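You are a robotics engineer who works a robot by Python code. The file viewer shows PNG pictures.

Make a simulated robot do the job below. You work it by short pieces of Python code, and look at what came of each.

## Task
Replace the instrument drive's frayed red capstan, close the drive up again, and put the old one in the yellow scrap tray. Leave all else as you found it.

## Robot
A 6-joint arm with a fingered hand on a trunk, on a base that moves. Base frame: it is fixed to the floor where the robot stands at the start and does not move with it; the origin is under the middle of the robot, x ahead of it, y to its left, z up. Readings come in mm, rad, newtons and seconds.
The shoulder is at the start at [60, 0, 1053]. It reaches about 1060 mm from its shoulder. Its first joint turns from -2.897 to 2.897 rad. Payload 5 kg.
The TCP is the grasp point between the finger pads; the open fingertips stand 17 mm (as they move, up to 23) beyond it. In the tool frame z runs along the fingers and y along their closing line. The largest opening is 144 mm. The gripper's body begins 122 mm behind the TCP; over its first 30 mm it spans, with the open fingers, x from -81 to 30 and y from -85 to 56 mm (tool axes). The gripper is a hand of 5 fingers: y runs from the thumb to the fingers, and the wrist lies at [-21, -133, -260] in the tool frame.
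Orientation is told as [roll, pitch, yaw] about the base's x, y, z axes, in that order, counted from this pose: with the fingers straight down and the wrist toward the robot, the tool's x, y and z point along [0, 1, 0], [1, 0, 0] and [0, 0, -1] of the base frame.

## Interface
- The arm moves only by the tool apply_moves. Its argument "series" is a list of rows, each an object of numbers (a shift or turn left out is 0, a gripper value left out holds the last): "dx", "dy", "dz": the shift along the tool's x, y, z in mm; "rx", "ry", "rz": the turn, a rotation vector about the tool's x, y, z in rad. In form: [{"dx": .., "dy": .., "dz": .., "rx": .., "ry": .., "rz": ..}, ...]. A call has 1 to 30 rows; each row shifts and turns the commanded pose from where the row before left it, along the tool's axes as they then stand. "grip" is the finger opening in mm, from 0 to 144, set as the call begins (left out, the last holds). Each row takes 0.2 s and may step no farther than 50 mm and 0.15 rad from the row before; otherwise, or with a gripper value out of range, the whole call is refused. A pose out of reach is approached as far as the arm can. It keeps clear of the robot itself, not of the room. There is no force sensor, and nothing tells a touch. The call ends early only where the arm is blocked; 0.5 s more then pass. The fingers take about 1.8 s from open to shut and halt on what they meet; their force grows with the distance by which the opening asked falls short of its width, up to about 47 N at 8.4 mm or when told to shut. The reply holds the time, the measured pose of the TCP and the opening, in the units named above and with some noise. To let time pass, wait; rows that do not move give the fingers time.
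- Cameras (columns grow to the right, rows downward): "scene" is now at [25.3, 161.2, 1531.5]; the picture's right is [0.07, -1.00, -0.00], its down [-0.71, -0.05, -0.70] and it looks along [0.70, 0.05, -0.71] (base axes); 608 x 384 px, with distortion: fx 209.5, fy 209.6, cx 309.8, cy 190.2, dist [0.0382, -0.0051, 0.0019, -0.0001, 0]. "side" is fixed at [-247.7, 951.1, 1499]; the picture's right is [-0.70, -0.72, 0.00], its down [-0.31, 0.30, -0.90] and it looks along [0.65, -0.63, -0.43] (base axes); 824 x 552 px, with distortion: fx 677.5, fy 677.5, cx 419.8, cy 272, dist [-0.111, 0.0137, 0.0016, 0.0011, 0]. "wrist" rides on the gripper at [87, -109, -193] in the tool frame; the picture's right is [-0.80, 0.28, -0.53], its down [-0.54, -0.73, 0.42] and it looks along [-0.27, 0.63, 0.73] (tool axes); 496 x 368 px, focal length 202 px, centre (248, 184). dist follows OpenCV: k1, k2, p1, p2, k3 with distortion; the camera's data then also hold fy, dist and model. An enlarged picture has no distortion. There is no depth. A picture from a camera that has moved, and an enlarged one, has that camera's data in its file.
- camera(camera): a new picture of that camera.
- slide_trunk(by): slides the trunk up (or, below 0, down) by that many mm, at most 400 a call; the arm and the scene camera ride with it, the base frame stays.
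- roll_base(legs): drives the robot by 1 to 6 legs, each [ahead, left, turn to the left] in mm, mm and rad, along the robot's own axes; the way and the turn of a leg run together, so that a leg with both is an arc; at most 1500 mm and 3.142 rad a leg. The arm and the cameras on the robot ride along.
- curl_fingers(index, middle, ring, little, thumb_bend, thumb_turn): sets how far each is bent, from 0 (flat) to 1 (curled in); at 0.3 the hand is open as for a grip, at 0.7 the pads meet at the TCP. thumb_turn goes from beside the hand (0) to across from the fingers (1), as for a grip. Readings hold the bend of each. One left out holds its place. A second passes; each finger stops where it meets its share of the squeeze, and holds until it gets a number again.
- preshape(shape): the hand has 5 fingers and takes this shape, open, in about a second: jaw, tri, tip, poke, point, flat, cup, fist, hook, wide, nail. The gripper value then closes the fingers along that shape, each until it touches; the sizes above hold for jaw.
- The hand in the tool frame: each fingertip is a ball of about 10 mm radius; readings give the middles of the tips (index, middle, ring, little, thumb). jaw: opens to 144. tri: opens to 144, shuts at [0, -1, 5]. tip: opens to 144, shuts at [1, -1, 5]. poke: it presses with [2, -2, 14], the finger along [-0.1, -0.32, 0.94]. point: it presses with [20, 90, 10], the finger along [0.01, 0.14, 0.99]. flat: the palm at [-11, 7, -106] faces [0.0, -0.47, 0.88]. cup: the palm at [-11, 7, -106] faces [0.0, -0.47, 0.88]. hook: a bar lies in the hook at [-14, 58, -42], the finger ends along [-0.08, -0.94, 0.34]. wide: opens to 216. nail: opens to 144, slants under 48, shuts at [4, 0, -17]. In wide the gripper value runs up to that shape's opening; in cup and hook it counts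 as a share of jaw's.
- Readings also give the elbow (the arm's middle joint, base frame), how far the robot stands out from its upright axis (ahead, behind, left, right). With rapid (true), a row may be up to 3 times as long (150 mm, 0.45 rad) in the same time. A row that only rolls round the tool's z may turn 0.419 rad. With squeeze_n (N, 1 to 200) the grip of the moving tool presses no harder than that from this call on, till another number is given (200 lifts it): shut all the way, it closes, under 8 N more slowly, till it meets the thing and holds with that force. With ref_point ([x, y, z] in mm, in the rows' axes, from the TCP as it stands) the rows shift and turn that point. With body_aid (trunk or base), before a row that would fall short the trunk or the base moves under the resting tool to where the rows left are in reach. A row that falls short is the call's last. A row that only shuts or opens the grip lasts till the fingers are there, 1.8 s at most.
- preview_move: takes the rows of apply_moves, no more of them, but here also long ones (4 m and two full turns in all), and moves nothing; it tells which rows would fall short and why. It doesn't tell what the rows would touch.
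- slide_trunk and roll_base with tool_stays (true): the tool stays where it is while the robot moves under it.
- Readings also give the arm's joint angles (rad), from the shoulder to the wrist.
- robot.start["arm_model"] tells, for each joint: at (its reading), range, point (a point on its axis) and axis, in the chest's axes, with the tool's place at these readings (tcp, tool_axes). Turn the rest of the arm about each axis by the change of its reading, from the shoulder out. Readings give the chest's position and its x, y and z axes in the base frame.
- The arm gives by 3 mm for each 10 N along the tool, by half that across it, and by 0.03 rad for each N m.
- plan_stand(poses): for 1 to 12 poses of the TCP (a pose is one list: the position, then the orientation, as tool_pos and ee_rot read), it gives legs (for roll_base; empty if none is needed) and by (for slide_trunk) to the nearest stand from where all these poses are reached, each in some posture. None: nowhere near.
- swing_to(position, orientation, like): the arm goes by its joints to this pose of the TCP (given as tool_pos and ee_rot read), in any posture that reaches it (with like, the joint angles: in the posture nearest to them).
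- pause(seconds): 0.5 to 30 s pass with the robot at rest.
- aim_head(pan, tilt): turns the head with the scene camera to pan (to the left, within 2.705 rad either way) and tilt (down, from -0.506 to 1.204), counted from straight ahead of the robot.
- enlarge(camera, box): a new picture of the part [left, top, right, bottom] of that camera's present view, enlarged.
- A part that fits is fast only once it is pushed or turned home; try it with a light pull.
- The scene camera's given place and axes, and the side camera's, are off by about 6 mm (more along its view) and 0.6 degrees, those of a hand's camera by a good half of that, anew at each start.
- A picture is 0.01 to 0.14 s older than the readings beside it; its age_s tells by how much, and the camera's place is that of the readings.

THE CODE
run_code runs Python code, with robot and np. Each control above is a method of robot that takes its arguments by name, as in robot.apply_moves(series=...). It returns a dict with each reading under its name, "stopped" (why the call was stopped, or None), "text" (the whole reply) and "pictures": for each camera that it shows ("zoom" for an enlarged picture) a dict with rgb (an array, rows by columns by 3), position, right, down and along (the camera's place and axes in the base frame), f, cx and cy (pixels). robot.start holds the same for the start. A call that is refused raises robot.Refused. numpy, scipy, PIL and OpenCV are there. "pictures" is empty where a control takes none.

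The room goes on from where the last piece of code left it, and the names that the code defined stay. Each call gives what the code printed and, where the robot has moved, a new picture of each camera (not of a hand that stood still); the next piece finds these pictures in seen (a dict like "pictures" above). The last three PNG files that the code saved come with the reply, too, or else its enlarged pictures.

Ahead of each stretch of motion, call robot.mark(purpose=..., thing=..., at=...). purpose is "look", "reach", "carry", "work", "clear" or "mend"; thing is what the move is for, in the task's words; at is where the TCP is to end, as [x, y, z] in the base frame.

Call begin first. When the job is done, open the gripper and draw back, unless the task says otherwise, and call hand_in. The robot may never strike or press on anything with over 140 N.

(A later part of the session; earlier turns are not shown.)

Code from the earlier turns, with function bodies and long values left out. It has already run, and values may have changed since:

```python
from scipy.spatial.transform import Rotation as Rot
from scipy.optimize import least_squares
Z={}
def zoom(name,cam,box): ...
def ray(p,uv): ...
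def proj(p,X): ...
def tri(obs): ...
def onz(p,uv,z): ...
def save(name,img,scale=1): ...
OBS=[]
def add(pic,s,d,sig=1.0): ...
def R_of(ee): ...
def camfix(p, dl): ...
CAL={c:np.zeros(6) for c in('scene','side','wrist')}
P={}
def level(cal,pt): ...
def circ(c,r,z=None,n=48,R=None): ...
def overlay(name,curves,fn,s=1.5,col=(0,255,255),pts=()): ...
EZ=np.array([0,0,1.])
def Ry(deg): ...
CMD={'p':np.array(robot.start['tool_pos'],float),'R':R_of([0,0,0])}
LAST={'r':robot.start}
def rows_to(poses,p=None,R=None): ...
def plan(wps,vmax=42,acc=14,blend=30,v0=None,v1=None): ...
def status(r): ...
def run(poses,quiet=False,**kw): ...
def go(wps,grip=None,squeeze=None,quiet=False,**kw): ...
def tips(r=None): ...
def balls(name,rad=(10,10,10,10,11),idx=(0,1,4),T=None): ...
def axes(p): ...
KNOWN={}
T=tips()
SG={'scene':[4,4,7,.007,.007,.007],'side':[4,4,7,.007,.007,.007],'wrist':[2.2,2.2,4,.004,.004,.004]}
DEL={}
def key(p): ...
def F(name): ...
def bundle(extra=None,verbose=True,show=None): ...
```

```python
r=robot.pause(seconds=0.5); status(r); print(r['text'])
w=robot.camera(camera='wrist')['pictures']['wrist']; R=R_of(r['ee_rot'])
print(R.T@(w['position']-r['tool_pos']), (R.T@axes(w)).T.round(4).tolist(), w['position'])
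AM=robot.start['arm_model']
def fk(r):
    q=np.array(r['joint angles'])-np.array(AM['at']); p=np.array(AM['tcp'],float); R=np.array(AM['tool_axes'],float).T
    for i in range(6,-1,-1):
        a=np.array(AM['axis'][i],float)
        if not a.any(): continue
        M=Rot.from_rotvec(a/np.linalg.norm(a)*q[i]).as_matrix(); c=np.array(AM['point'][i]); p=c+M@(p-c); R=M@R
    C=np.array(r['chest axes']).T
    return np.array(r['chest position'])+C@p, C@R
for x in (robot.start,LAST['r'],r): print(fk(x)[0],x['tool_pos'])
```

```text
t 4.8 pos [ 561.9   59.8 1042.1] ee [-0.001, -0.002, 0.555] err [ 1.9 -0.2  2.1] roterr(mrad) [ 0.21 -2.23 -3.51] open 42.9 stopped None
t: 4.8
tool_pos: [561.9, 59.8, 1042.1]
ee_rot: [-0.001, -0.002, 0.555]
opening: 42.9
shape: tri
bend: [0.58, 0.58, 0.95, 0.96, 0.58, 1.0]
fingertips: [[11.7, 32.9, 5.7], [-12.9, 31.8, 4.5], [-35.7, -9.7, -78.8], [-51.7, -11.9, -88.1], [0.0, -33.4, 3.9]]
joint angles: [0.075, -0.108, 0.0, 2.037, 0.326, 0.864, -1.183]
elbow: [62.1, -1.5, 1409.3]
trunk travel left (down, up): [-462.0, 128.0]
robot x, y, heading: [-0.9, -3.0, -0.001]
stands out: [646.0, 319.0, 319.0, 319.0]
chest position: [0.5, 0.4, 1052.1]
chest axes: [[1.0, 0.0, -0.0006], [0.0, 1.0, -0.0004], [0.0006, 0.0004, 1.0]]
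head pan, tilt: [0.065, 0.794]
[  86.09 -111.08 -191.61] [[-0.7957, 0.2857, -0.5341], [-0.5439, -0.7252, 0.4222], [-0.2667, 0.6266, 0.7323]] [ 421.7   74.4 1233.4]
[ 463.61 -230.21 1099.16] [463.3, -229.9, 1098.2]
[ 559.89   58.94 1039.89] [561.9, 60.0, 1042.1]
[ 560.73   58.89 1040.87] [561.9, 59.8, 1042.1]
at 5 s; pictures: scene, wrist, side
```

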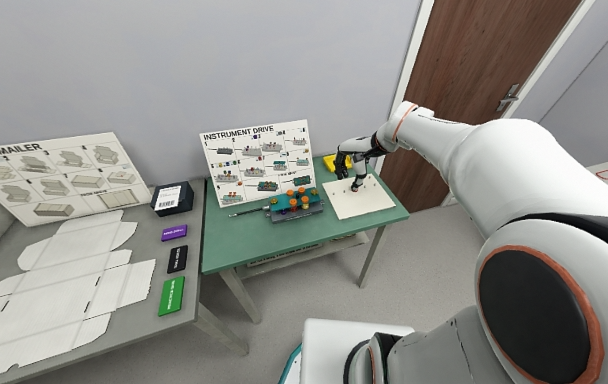

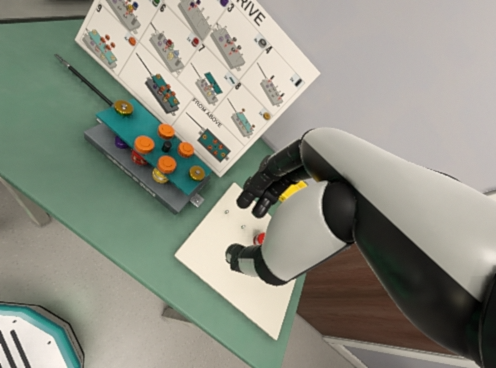

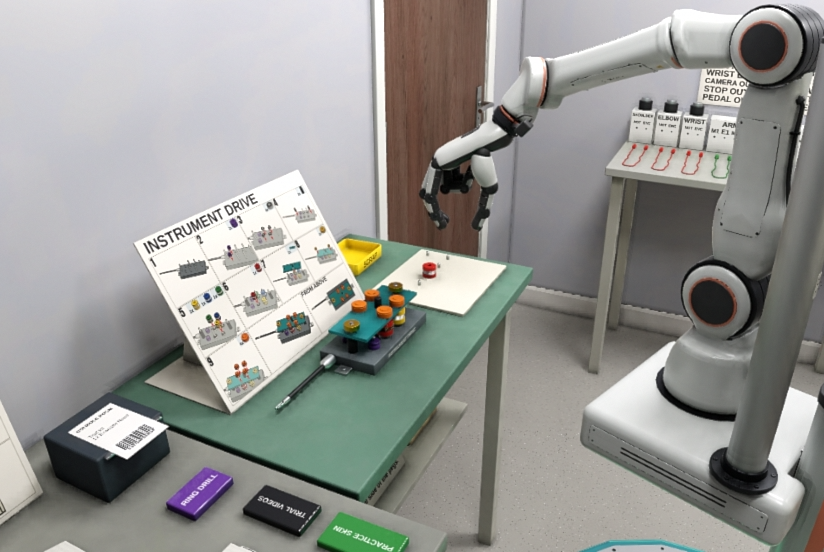

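```python
M_=np.array([[-0.7961,0.2849,-0.5338],[-0.5430,-0.7256,0.4226],[-0.2670,0.6264,0.7324]]).T
u_,_,vt_=np.linalg.svd(M_); M_=u_@vt_; MP=np.array([87.,-109,-193])
def toolcam(w=None):
    w=w or robot.camera(camera='wrist')['pictures']['wrist']
    u,_,vt=np.linalg.svd(axes(w)@M_.T); R=u@vt
    return w['position']-R@MP,R
def tips(r=None,w=None):
    r=r or LAST['r']; p,R=toolcam(w); return p+np.array(r['fingertips'])@R.T
print(toolcam(Z['w0_d'])[0],toolcam()[0])
T=tips(); KNOWN.update(i1=T[0],m1=T[1],t1=T[4])
s=bundle(level,show=['dFR','dFL','dNL','dNR','plNR','p1','matNL','i1','m1','t1'])
robot.mark(purpose='reach',thing='far right orange disc of the instrument drive',at=[float(x) for x in P['dFR']+EZ*2])
r=go([(np.r_[P['dFR'][:2]-[4,12],1000],50.4),(np.r_[P['dFR'][:2],960],50.4)],blend=40)
print(r['text']); print(toolcam()[0]-CMD['p'])
```

```text
[ 464.32 -231.92 1099.54] [ 560.65   57.97 1040.73]
rms 0.4006967044160778
scene [ 4.65 -0.37 -2.09] [-0.06  0.07  0.33]
side [1.79 0.47 4.22] [0.09 0.12 0.01]
wrist [-1.04 -0.3  -3.15] [-0.09  0.14  0.01]
[  25.3  161.2 1531.5] scene [ 0.03 -0.04 -0.02] [0.14 0.08 0.09]
[  25.8  162.  1531.4] scene [-0.01  0.03  0.02] [-0.16 -0.06  0.02]
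[ 355.6 -144.7 1292.6] wrist [-0.    0.06  0.04] [-0.51  0.14 -0.26]
[ 421.7   74.4 1233.4] wrist [-0.02 -0.07 -0.05] [0.41 0.   0.27]
dFR [619.78 228.86 929.81] 
dFL [602.95 273.73 929.8 ] 
dNL [554.59 255.61 929.93] 
dNR [571.46 210.78 929.96] 
plNR [582.42 148.87 913.98] 
p1 [665.43  92.73 868.43] 
matNL [530.87  73.11 857.82] 
i1 [ 582.25   85.09 1035.14] [-0.18 -0.18  0.07]
m1 [ 594.61   63.94 1036.36] [0.13 0.15 0.05]
t1 [ 532.43   40.4  1036.64] [ 0.14  0.06 -0.13]
t 6.8 pos [622.3 227.9 957.9] ee [-0.004, 0.001, 0.876] err [ 2.52 -0.96 -2.1 ] roterr(mrad) [-3.32 -2.44 -3.64] open 42.9 stopped None
t: 6.8
tool_pos: [622.3, 227.9, 957.9]
ee_rot: [-0.004, 0.001, 0.876]
opening: 42.9
shape: tri
bend: [0.58, 0.58, 0.95, 0.96, 0.58, 1.0]
fingertips: [[11.7, 32.9, 5.7], [-12.9, 31.8, 4.5], [-35.7, -9.7, -78.8], [-51.7, -11.9, -88.1], [0.0, -33.4, 3.9]]
joint angles: [-0.223, 0.253, 0.0, 1.827, 0.475, 0.733, -1.306]
elbow: [185.5, 28.8, 1387.7]
joints allow a turn about the tool's z of: [0.349, -1.571]
trunk travel left (down, up): [-462.0, 128.0]
robot x, y, heading: [-0.9, -3.0, -0.001]
stands out: [711.0, 319.0, 319.0, 319.0]
chest position: [0.8, 1.3, 1052.3]
chest axes: [[1.0, 0.0001, -0.001], [-0.0001, 1.0, -0.0009], [0.001, 0.0009, 1.0]]
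head pan, tilt: [0.065, 0.794]
[ 1.61 -1.86 -0.08]
at 7 s; pictures: scene, wrist, side
```

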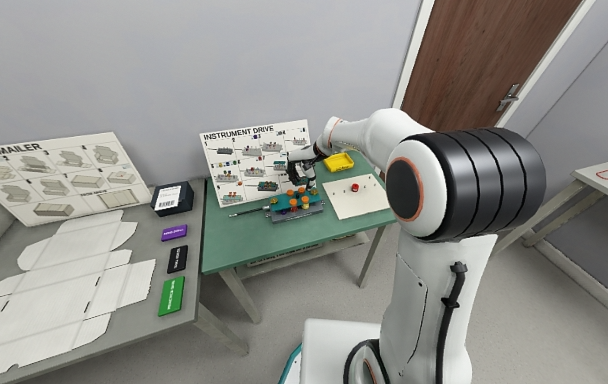

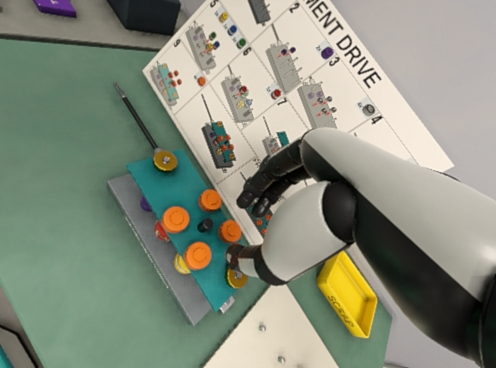

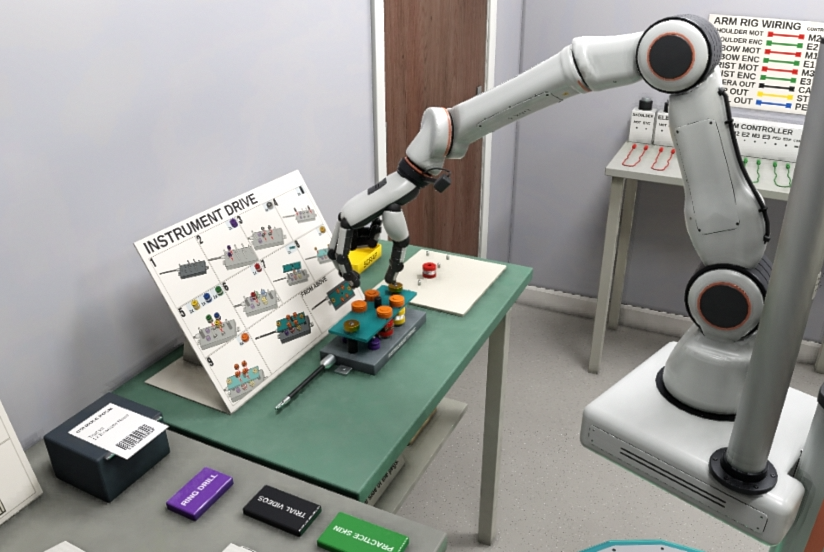

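```python
def box_at(cam,X,w,cur=None):
    p=cur or dict(robot.camera(camera=cam)['pictures'][cam],cam=cam)
    u,v=proj(F(p),X)[0]; H,W=p['rgb'].shape[:2]; h=w*H/W
    l=min(max(u-w/2,0),W-w); t=min(max(v-h/2,0),H-h)
    return [l,t,l+w,t+h]
def zat(name,cam,X,w): return zoom(name,cam,box_at(cam,X,w))
def pred(k,s,names=None):
    H,W=Z[k]['rgb'].shape[:2]
    print(k,{n:(proj(F(k),X)[0]*s).round(0).tolist() for n,X in P.items() if (names is None or n in names) and (0<proj(F(k),X)[0]).all() and (proj(F(k),X)[0]<[W,H]).all()})
zoom('w2_d','wrist',[150,175,285,280]); zoom('w2_all','wrist',[100,140,330,368]); zat('sd_2','side',P['dFR']+EZ*12,100)
allp=[P[n] for n in P if n not in KNOWN]
overlay('w2_d',balls('w2_d'),'a',2.5,pts=allp); overlay('w2_all',[],'b',2.5,pts=allp); overlay('sd_2',balls('sd_2'),'c',1.5,pts=allp)
pred('w2_d',2.5); pred('w2_all',2.5); print((proj(F('sd_2'),tips()[[0,1,4]])*1.5).round(1))
```

```text
w2_d {'dFL': [571.0, 219.0], 'dFR': [748.0, 495.0], 'dNL': [265.0, 387.0], 'dNR': [465.0, 709.0], 'knob': [537.0, 437.0], 'matFL': [1158.0, 885.0], 'nutR': [804.0, 885.0], 'plFR': [970.0, 820.0]}
w2_all {'boltL': [328.0, 104.0], 'boltR': [666.0, 654.0], 'bsNL': [186.0, 170.0], 'bsNR': [535.0, 754.0], 'dFL': [608.0, 242.0], 'dFR': [689.0, 369.0], 'dNL': [467.0, 320.0], 'dNR': [559.0, 468.0], 'knob': [592.0, 342.0], 'matFL': [878.0, 549.0], 'nutL': [423.0, 83.0], 'nutR': [715.0, 549.0], 'p1': [816.0, 763.0], 'p2': [894.0, 891.0], 'plFL': [486.0, 41.0], 'plFR': [791.0, 519.0], 'plNL': [262.0, 106.0], 'plNR': [624.0, 697.0]}
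[[398.7 371.9]
 [407.6 292.7]
 [841.8 311.8]]
at 7 s; pictures: a.png, b.png, c.png
```

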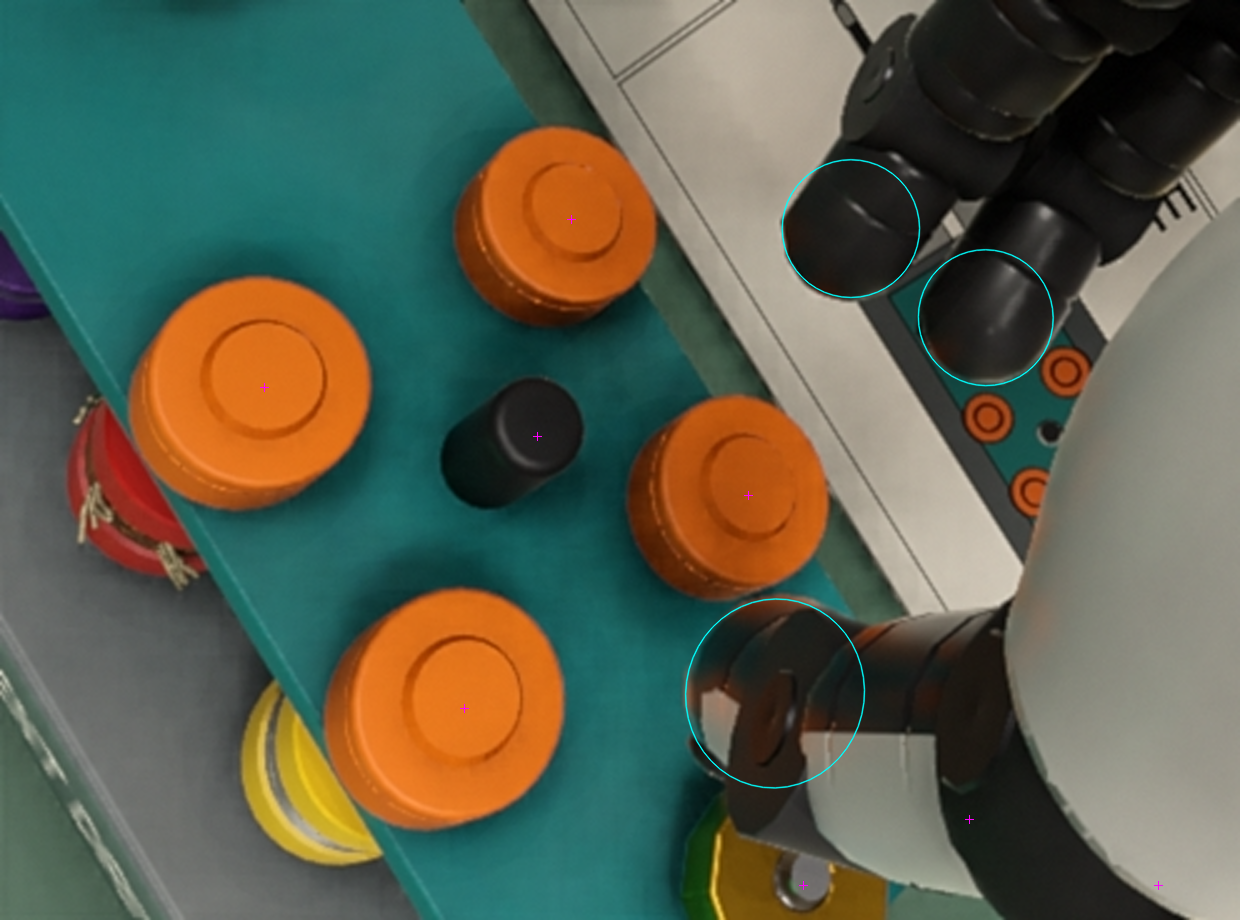

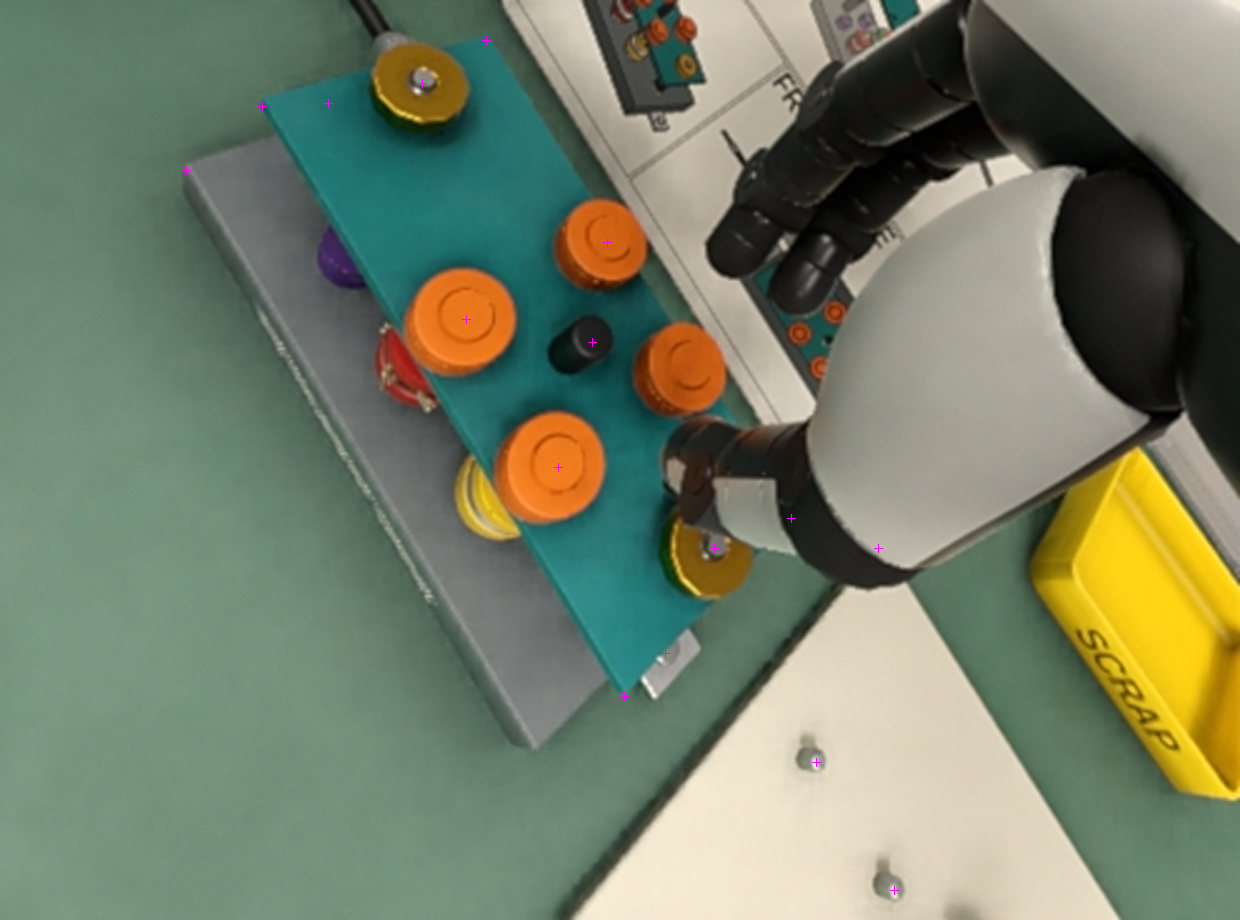

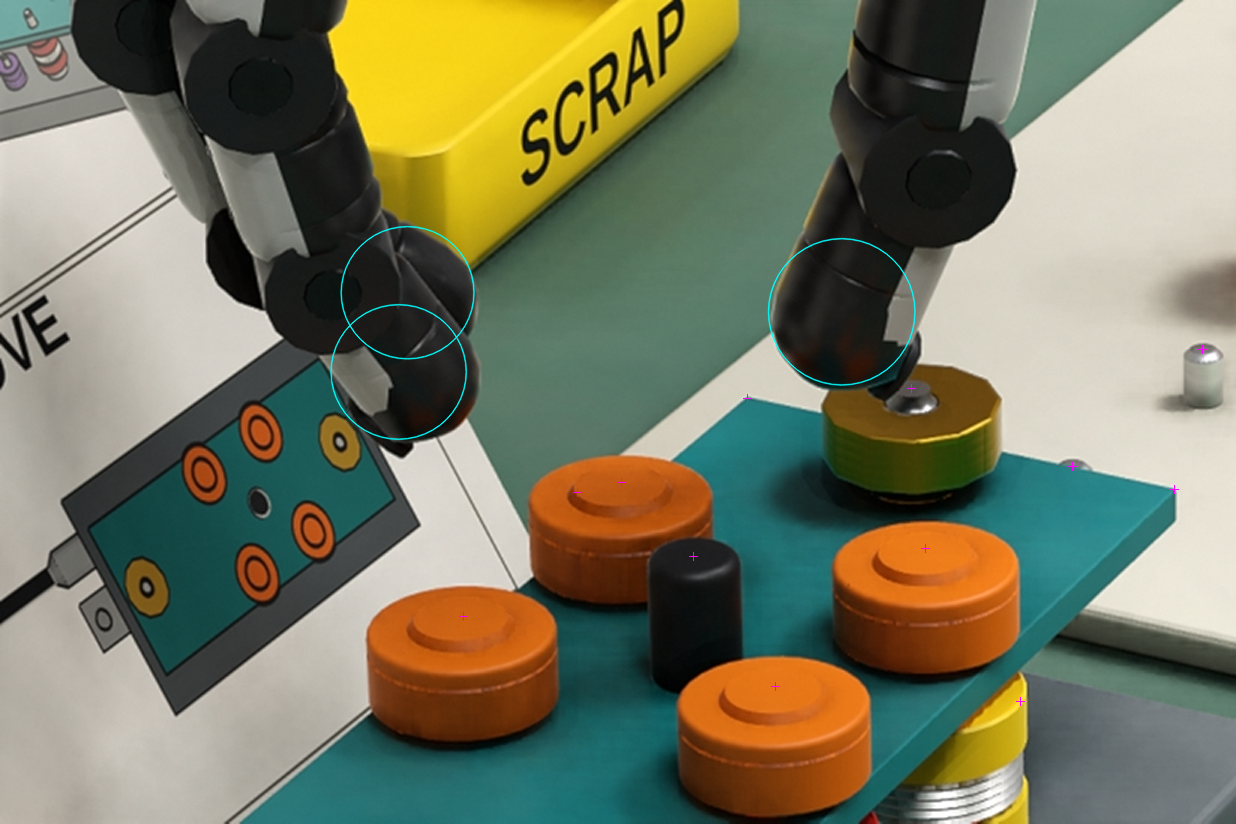

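```python
TIPS={'i1':('w1_f',[11.7,32.9,5.7]),'m1':('w1_f',[-12.9,31.8,4.5]),'t1':('w1_f',[0,-33.4,3.9]),
      'i2':('w2_d',[11.7,32.9,5.7]),'m2':('w2_d',[-12.9,31.8,4.5]),'t2':('w2_d',[0,-33.4,3.9])}
add('w2_d',2.5,dict(dFL=(576,209),dFR=(751,486),dNL=(267,377),dNR=(468,697),knob=(540,426),nutR=(810,880)),1)
add('w2_d',2.5,dict(i2=(849,231),m2=(985,316),t2=(778,690)),2)
add('w2_all',2.5,dict(nutL=(423,79),plNL=(262,102),plFL=(486,38),plNR=(624,692),bsNL=(185,167),bsNR=(535,748),p1=(817,759),p2=(895,887)),1)
add('sd_2',1.5,dict(i2=(412,374),t2=(846,315),m2=(411,296)),2.5)
add('sd_2',1.5,dict(nutR=(912,388),plFR=(747,398),plNR=(1175,490),p2=(1203,350),dNL=(773,687),dNR=(925,549),dFL=(463,616),dFR=(621,483)),1)
SDEL=np.array([.8,.8,.8,.0015,.0015,.0015])
def bundle(extra=None,verbose=True,show=None):
    from collections import Counter
    cnt=Counter(o[1] for o in OBS)
    names=sorted(n for n in cnt if cnt[n]>1 or n in TIPS)
    ob=[o for o in OBS if o[1] in names]
    keys=sorted({key(Z[o[0]]) for o in ob if Z[o[0]]['cam']!='side'})
    cams=['scene','side','wrist']
    def tipw(n,dl):
        w=Z[TIPS[n][0]]; p,R=toolcam(camfix(w,dl.get(key(w),np.zeros(6)))); return p+R@TIPS[n][1]
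    x0=list(np.concatenate([CAL[c] for c in cams]))
    for n in names: x0+=list(P[n] if n in P else tipw(n,{}) if n in TIPS else tri([(F(o[0]),o[2:4]) for o in ob if o[1]==n])[0])
    k0=len(x0); x0=np.r_[x0,np.zeros(6*len(keys))]
    pics=sorted({o[0] for o in ob}); by={k:[o for o in ob if o[0]==k] for k in pics}
    uv={k:np.array([o[2:4] for o in by[k]]) for k in pics}; sg={k:np.array([o[4] for o in by[k]])[:,None] for k in pics}; pk={k:key(Z[k]) for k in pics}
    def unpack(x): return {c:x[6*i:6*i+6] for i,c in enumerate(cams)},{n:x[18+3*i:21+3*i] for i,n in enumerate(names)},{k:x[k0+6*i:k0+6*i+6] for i,k in enumerate(keys)}
    def res(x):
        cal,pt,dl=unpack(x); out=[]
        for k in pics:
            pf=camfix(Z[k],cal[Z[k]['cam']]+dl.get(pk[k],0))
            out.append(((proj(pf,[pt[o[1]] for o in by[k]])-uv[k])/sg[k]).ravel())
        for c in cams: out.append(cal[c]/SG[c])
        for k in keys: out.append(dl[k]/SDEL)
        for n in TIPS:
            if n in pt: out.append((pt[n]-tipw(n,dl))/0.3)
        if extra: out.append(np.array(extra(cal,pt)))
        return np.concatenate(out)
    s=least_squares(res,x0,x_scale='jac',loss='soft_l1',f_scale=2)
    cal,pt,dl=unpack(s.x); CAL.update(cal); P.update(pt); DEL.update(dl)
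    if verbose:
        print('rms',np.sqrt(np.mean(s.fun**2)))
        for c in cams: print(c,cal[c][:3],np.degrees(cal[c][3:]))
        for k in keys: print(np.array(k[1:4]),k[0],dl[k][:3],dl[k][3:]*1000)
        for n in (show or names): print(n,pt[n],(pt[n]-tipw(n,dl)) if n in TIPS else '')
        for o in ob:
            e=(proj(F(o[0]),pt[o[1]])[0]-o[2:4])/o[4]
            if np.abs(e).max()>2: print('outlier',o[:2],e)
    return s
s=bundle(level)
w=Z['w2_d']; print(toolcam(w)[0],toolcam(camfix(w,DEL[key(w)]))[0],CMD['p'],LAST['r']['tool_pos'])
```

```text
rms 0.40234090203031625
scene [ 4.28 -0.72 -3.77] [-0.05  0.03  0.35]
side [ 1.44 -0.01  0.71] [0.08 0.11 0.04]
wrist [-1.02 -0.28 -3.6 ] [-0.06  0.13  0.06]
[  25.3  161.2 1531.5] scene [ 0.17 -0.15 -0.16] [ 0.04 -0.01  0.21]
[  25.8  162.  1531.4] scene [-0.02  0.12  0.12] [-0.08  0.03  0.05]
[ 355.6 -144.7 1292.6] wrist [-0.02  0.1   0.01] [-0.48  0.05 -0.21]
[ 421.7   74.4 1233.4] wrist [ 0.06 -0.48 -0.26] [0.97 0.13 0.23]
[ 484.3  199.8 1152.7] wrist [-0.13  0.25  0.33] [-0.29  0.13 -0.03]
boltL [542.97 364.13 859.03] 
boltR [624.   144.67 859.04] 
bsNL [496.94 332.81 871.75] 
bsNR [569.71 137.69 871.83] 
cap [699.76  -1.06 884.65] 
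dFL [603.38 274.79 930.15] 
dFR [620.22 229.85 930.09] 
dNL [554.9  256.73 930.23] 
dNR [571.76 211.79 930.27] 
i1 [ 582.48   85.72 1035.66] [-0.13 -0.13  0.02]
i2 [633.47 259.42 953.7 ] [-0.13 -0.15  0.  ]
knob [587.99 243.2  934.28] 
m1 [ 594.75   64.47 1036.89] [0.09 0.1  0.03]
m2 [651.85 243.09 955.02] [0.07 0.12 0.  ]
matFL [732.94 146.12 857.86] 
matFR [819.16 -93.62 857.89] 
matNL [530.99  73.78 857.94] 
matNR [ 617.4  -166.07  857.9 ] 
nutL [554.85 331.55 931.21] 
nutR [612.09 177.66 931.1 ] 
p1 [665.84  93.48 868.58] 
p2 [682.75  46.39 868.6 ] 
p4 [716.48 -47.74 868.59] 
p5 [733.3  -94.68 868.62] 
p6 [782.2  -77.24 868.55] 
plFL [584.79 359.23 914.31] 
plFR [653.07 176.11 914.32] 
plNL [514.11 332.64 914.16] 
plNR [582.61 149.66 914.25] 
t1 [ 532.52   40.92 1037.16] [ 0.04  0.01 -0.09]
t2 [600.18 201.24 955.68] [0.07 0.06 0.02]
[621.39 227.01 959.92] [621.49 226.84 959.51] [619.78 228.86 960.  ] [622.3, 227.9, 957.9]
at 7 s; pictures: none, as the robot has not moved
```

```python
OFF={'p':np.zeros(3)}
def upd(set_=True):
    p,R=toolcam(); e=p-CMD['p']
    print('true',p,'true-cmd',e,'rot',Rot.from_matrix(R@CMD['R'].T).as_rotvec()*1000)
    if set_: OFF['p']=e
    return p,R
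def C(p): return np.array(p,float)-OFF['p']
def tcp_for(c,yaw,z,hold=(-0.6,2.2)):
    R=Ry(yaw); q=np.r_[c[:2],z]-R[:,0]*hold[0]-R[:,1]*hold[1]; return q
upd()
g=tcp_for(P['dFR'],50.4,932.0)
r=go([(C(g+EZ*12),50.4),(C(g),50.4)],grip=33,vmax=10,acc=5,blend=6)
upd(False); print(r['fingertips'])
zat('w','wrist',P['dFR'],100); zat('s','side',P['dFR']+EZ*0,80)
def disc(c,top): return [circ(c,14,top-2),circ(c,14,top-13.8),circ(c,6.5,top)]
overlay('w',balls('w')+disc(P['dFR'],930.1),'a',2); overlay('s',balls('s')+disc(P['dFR'],930.1),'b',1.5)
```

```text
true [621.39 227.01 959.92] true-cmd [ 1.61 -1.86 -0.08] rot [-3.97 -2.42 -4.09]
t 8.3 pos [617.6 230.  932. ] ee [-0.003, -0.001, 0.876] err [ 0.86 -0.39 -0.08] roterr(mrad) [-1.15 -2.95 -3.65] open 34.0 stopped None
true [616.76 228.08 932.8 ] true-cmd [ 0.03 -2.31  0.72] rot [-2.38 -2.65 -5.03]
[[12.6, 27.1, 4.4], [-13.2, 27.5, 5.0], [-35.7, -9.7, -78.8], [-51.1, -12.0, -88.0], [0.0, -27.7, 4.2]]
at 8 s; pictures: scene, wrist, side, a.png, b.png
```

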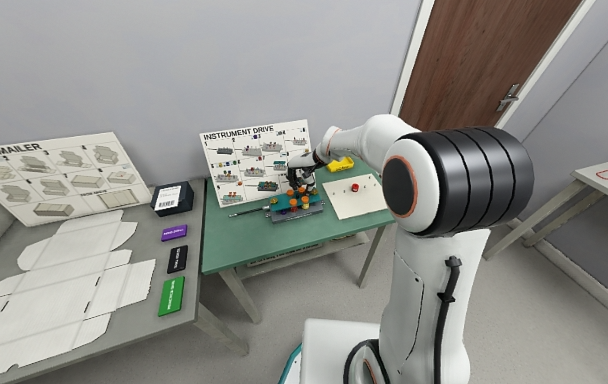

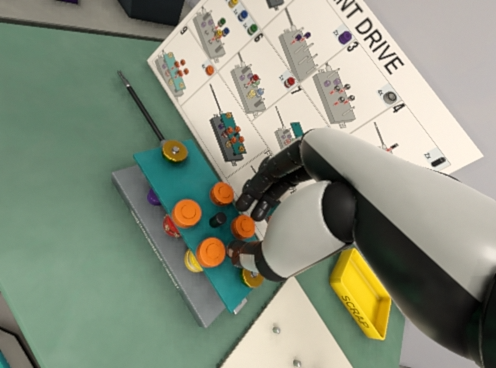

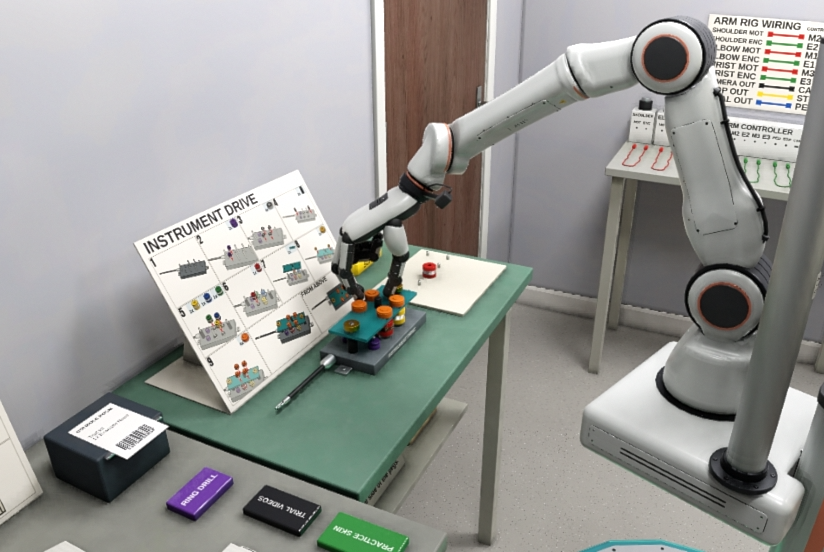

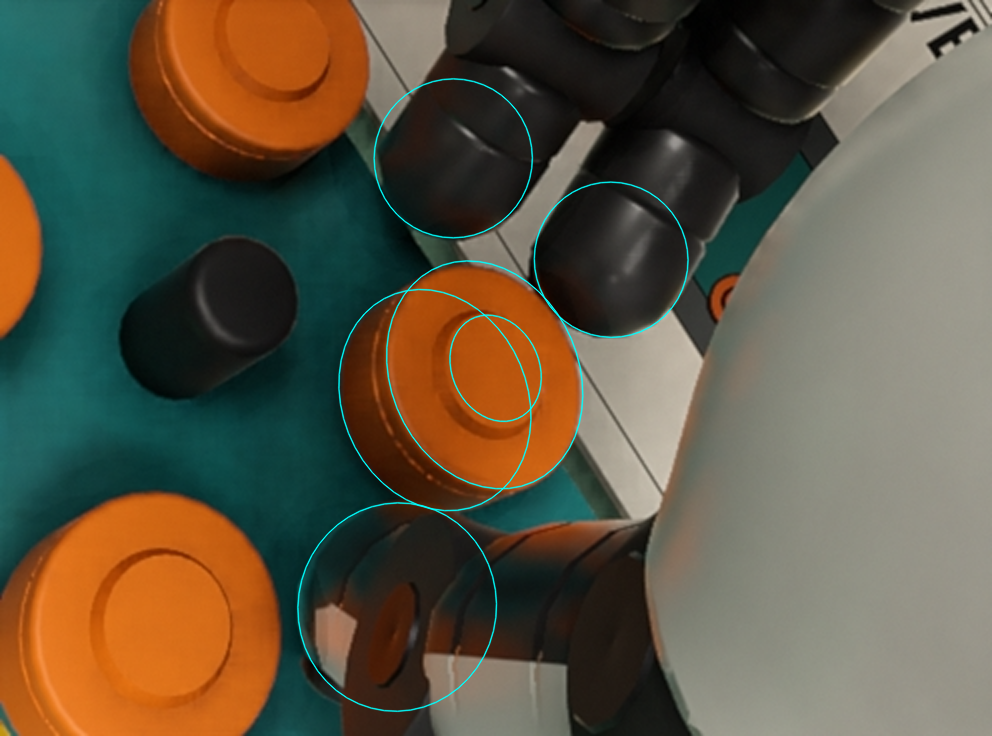

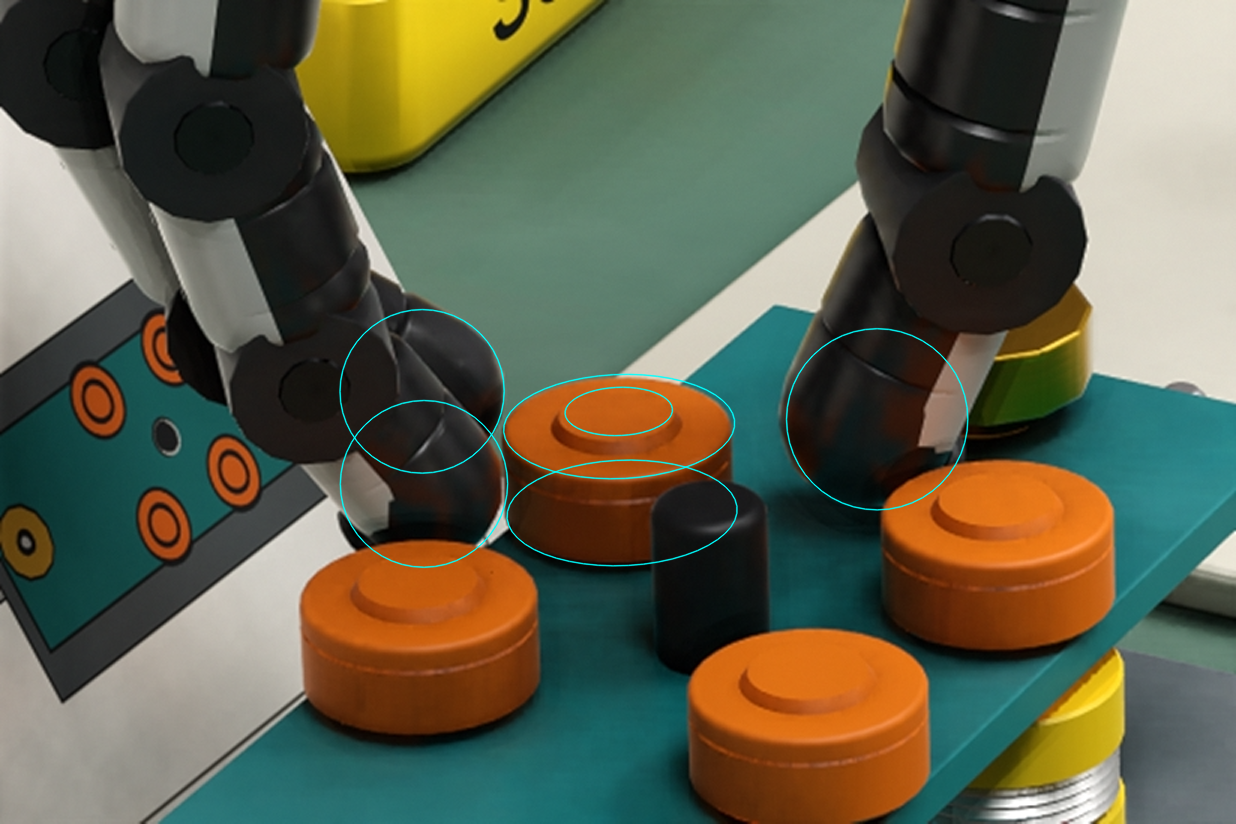

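```python
upd()
g=tcp_for(P['dFR'],50.4,930.2)
r=run([(C(g),Ry(50.4))]); upd(False); print(r['fingertips'])
def hold_row(): return [(CMD['p'].copy(),CMD['R'].copy())]
r=run(hold_row(),grip=0,squeeze_n=25); upd(False); print(r['fingertips'],r['bend'])
zat('w','wrist',P['dFR'],100); zat('s','side',P['dFR']+EZ*0,80)
overlay('w',balls('w')+disc(P['dFR'],930.1),'a',2); overlay('s',balls('s')+disc(P['dFR'],930.1),'b',1.5)
```

```text
true [616.76 228.08 932.8 ] true-cmd [ 0.03 -2.31  0.72] rot [-2.38 -2.65 -5.03]
t 8.8 pos [620.7 228.3 930. ] ee [-0.003, 0.001, 0.876] err [ 2.38 -2.54  0.52] roterr(mrad) [-2.69 -1.67 -3.64] open 34.4 stopped None
true [618.83 229.38 931.47] true-cmd [ 0.5  -1.46  1.98] rot [-2.42 -1.   -4.24]
[[12.6, 27.1, 4.4], [-13.2, 27.5, 5.0], [-35.7, -9.7, -78.8], [-51.1, -12.0, -88.0], [0.0, -27.7, 4.2]]
t 10.3 pos [619.2 228.6 931.1] ee [-0.004, -0.001, 0.876] err [ 0.88 -2.24  1.62] roterr(mrad) [-1.79 -3.72 -3.65] open 20.5 stopped None
true [619.21 228.39 931.39] true-cmd [ 0.88 -2.45  1.9 ] rot [-3.46 -2.79 -5.61]
[[12.8, 19.4, 4.9], [-12.9, 17.5, 5.4], [-35.4, -9.8, -86.9], [-51.0, -10.2, -94.1], [0.9, -18.9, 2.6]] [0.65, 0.66, 0.98, 0.99, 0.64, 1.0]
at 10 s; pictures: scene, wrist, side, a.png, b.png
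```

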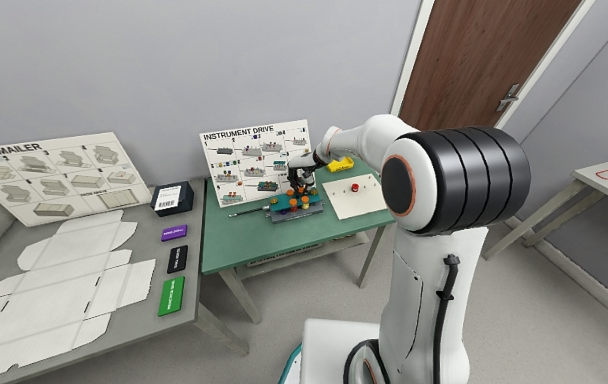

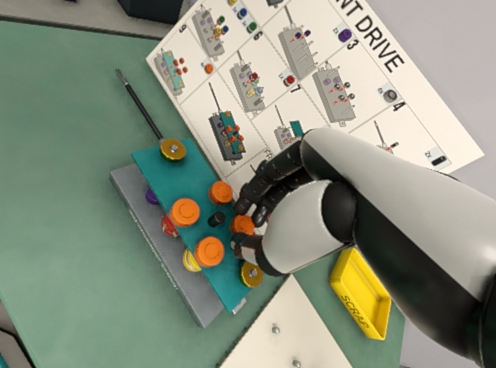

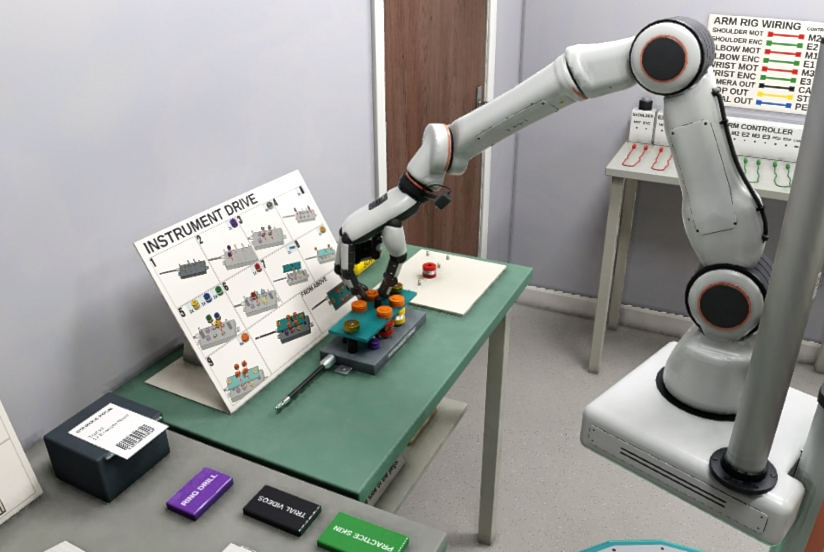

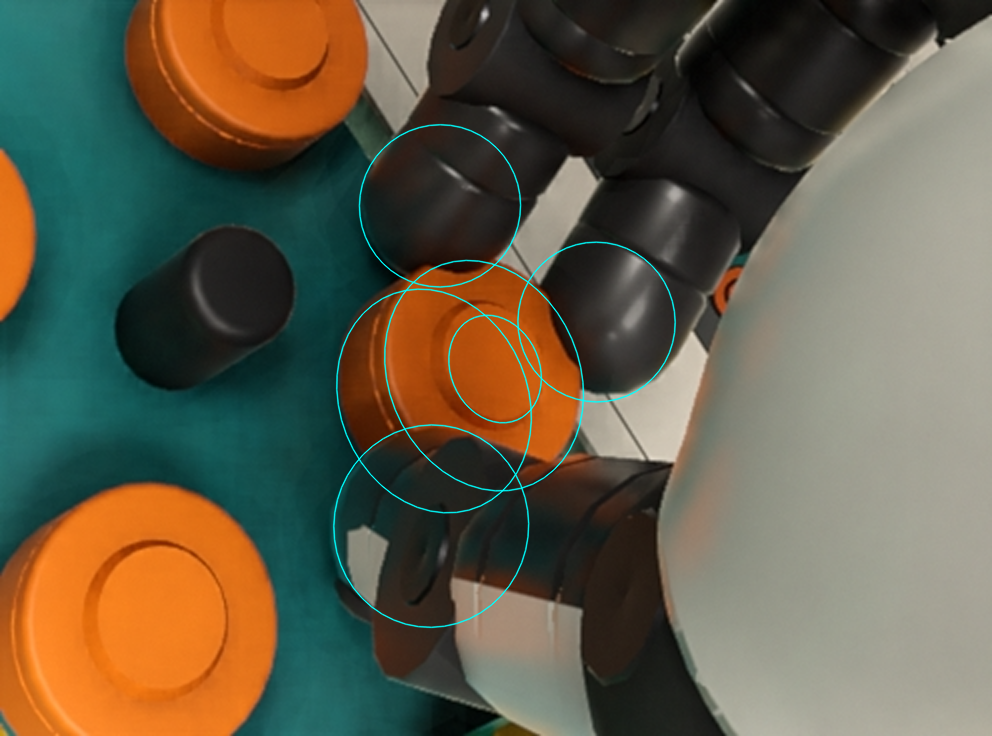

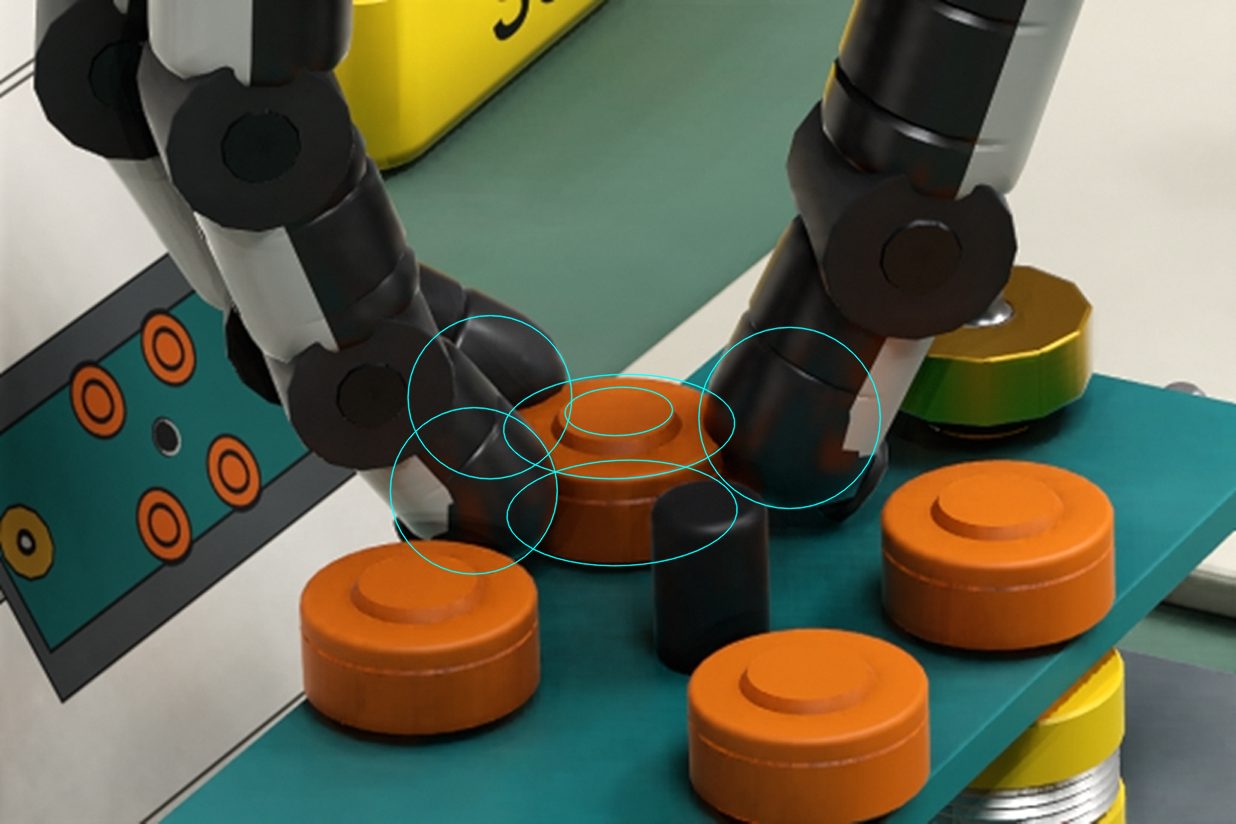

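```python
GR={}
GR['dFR']=toolcam()
robot.mark(purpose='work',thing='pull the far right orange disc off its shaft',at=[float(x) for x in CMD['p']+EZ*20])
r=go([(CMD['p']+EZ*20,50.4)],vmax=5,acc=1.5,v0=2,v1=4); upd(False); print(r['fingertips'])
zat('w','wrist',P['dFR']+EZ*10,100); zat('s','side',P['dFR']+EZ*8,80)
dp=toolcam()[0]-GR['dFR'][0]
overlay('w',disc(P['dFR']+dp,930.1+dp[2]),'a',2); overlay('s',disc(P['dFR']+dp,930.1+dp[2]),'b',1.5)
```

```text
t 12.0 pos [619.1 230.3 951. ] ee [-0.004, -0.001, 0.876] err [ 0.78 -0.54  1.52] roterr(mrad) [-1.79 -3.72 -3.65] open 14.6 stopped None
true [618.89 230.37 950.68] true-cmd [ 0.56 -0.48  1.2 ] rot [-1.64 -3.12 -6.18]
[[12.4, 12.9, 3.8], [-12.7, 14.7, 4.0], [-35.9, -6.3, -93.1], [-52.5, -8.5, -101.2], [1.4, -10.0, 1.2]]
at 12 s; pictures: scene, wrist, side, a.png, b.png
```

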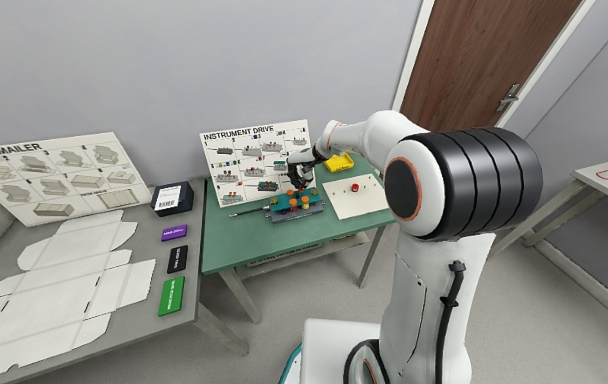

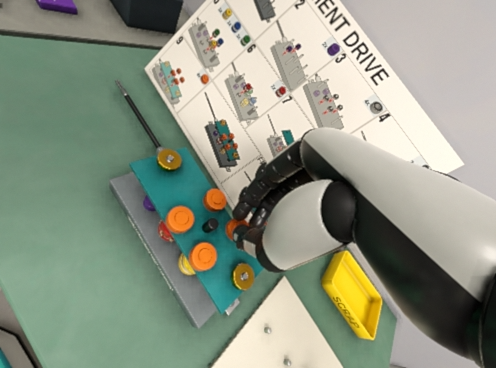

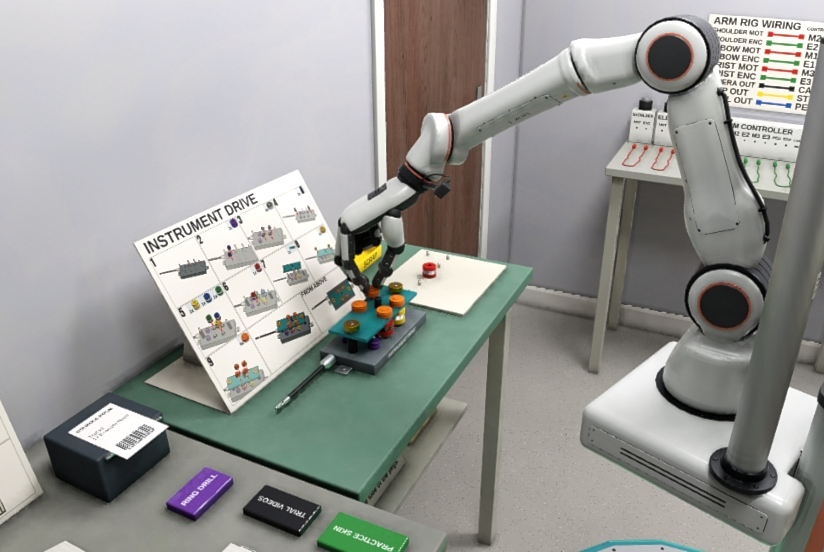

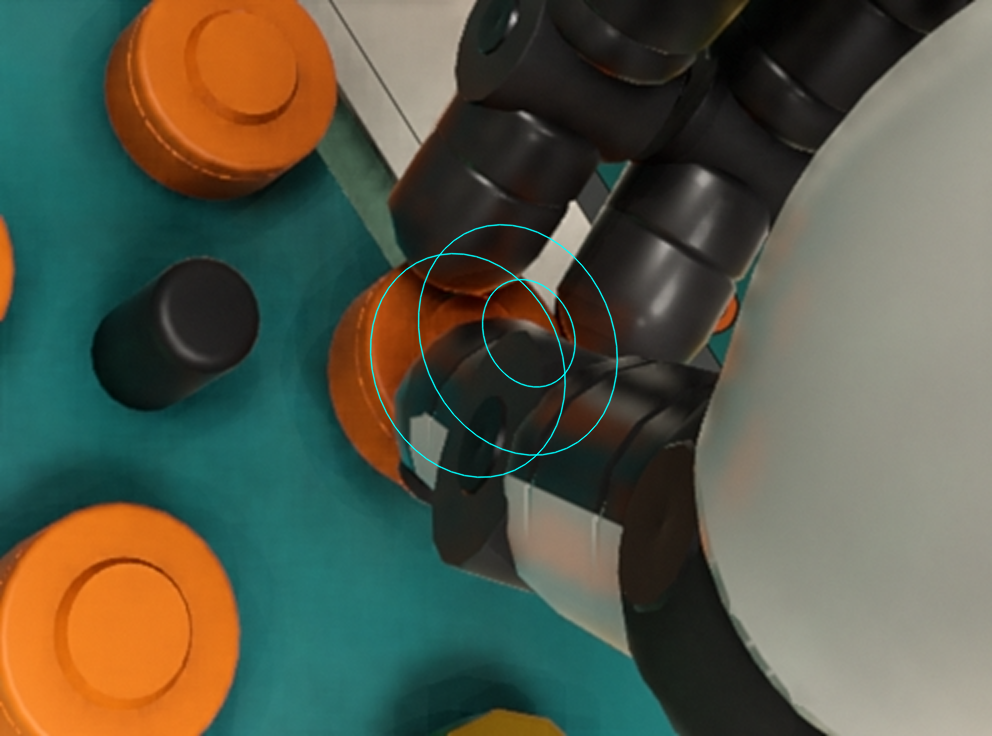

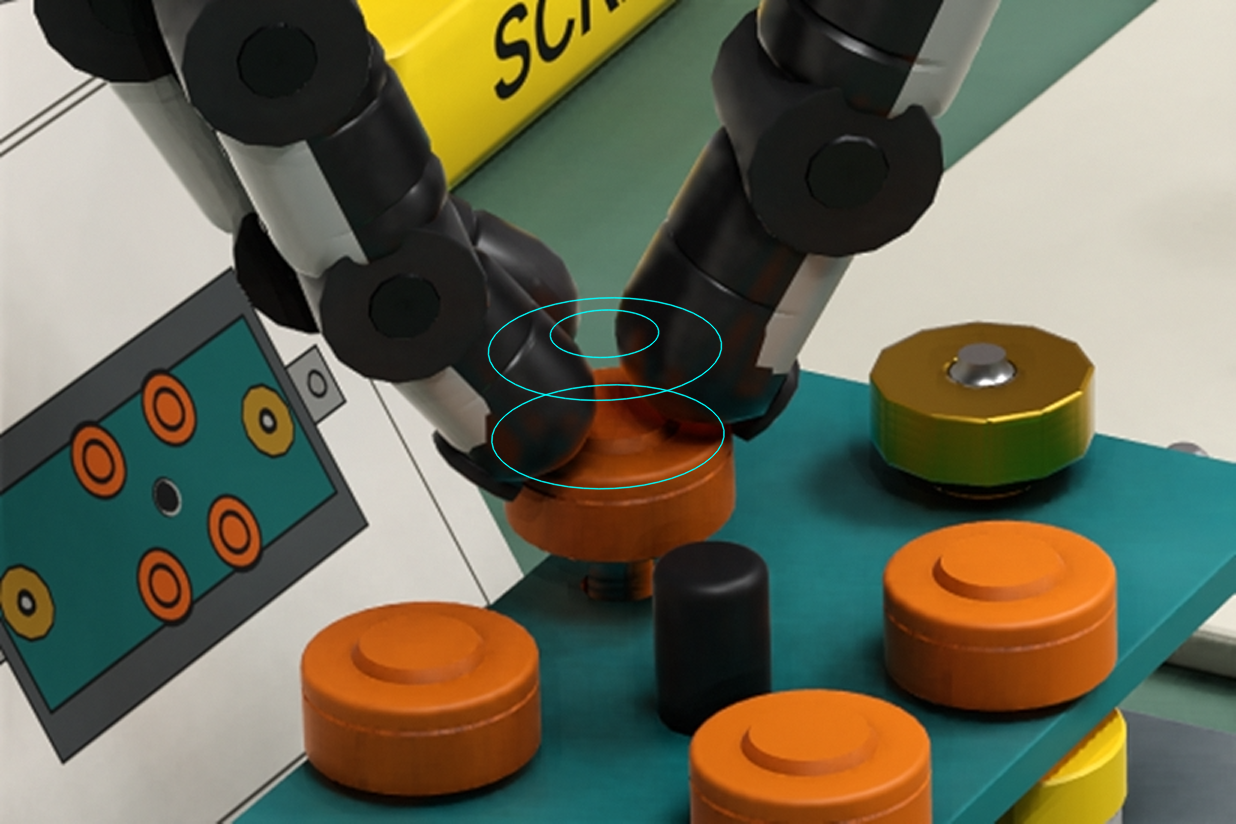

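```python
zat('s','side',P['dFR']+EZ*2,45); zat('c','scene',P['dFR']+EZ*2,35); zat('w','wrist',P['dFR']+EZ*6,70)
cs=disc(P['dFR'],938.7)+[circ(P['dFR'],4,914.3)]
overlay('s',cs,'a',1.5); overlay('c',cs,'b',2); overlay('w',cs,'c',2)
```

```text
at 12 s; pictures: a.png, b.png, c.png
```

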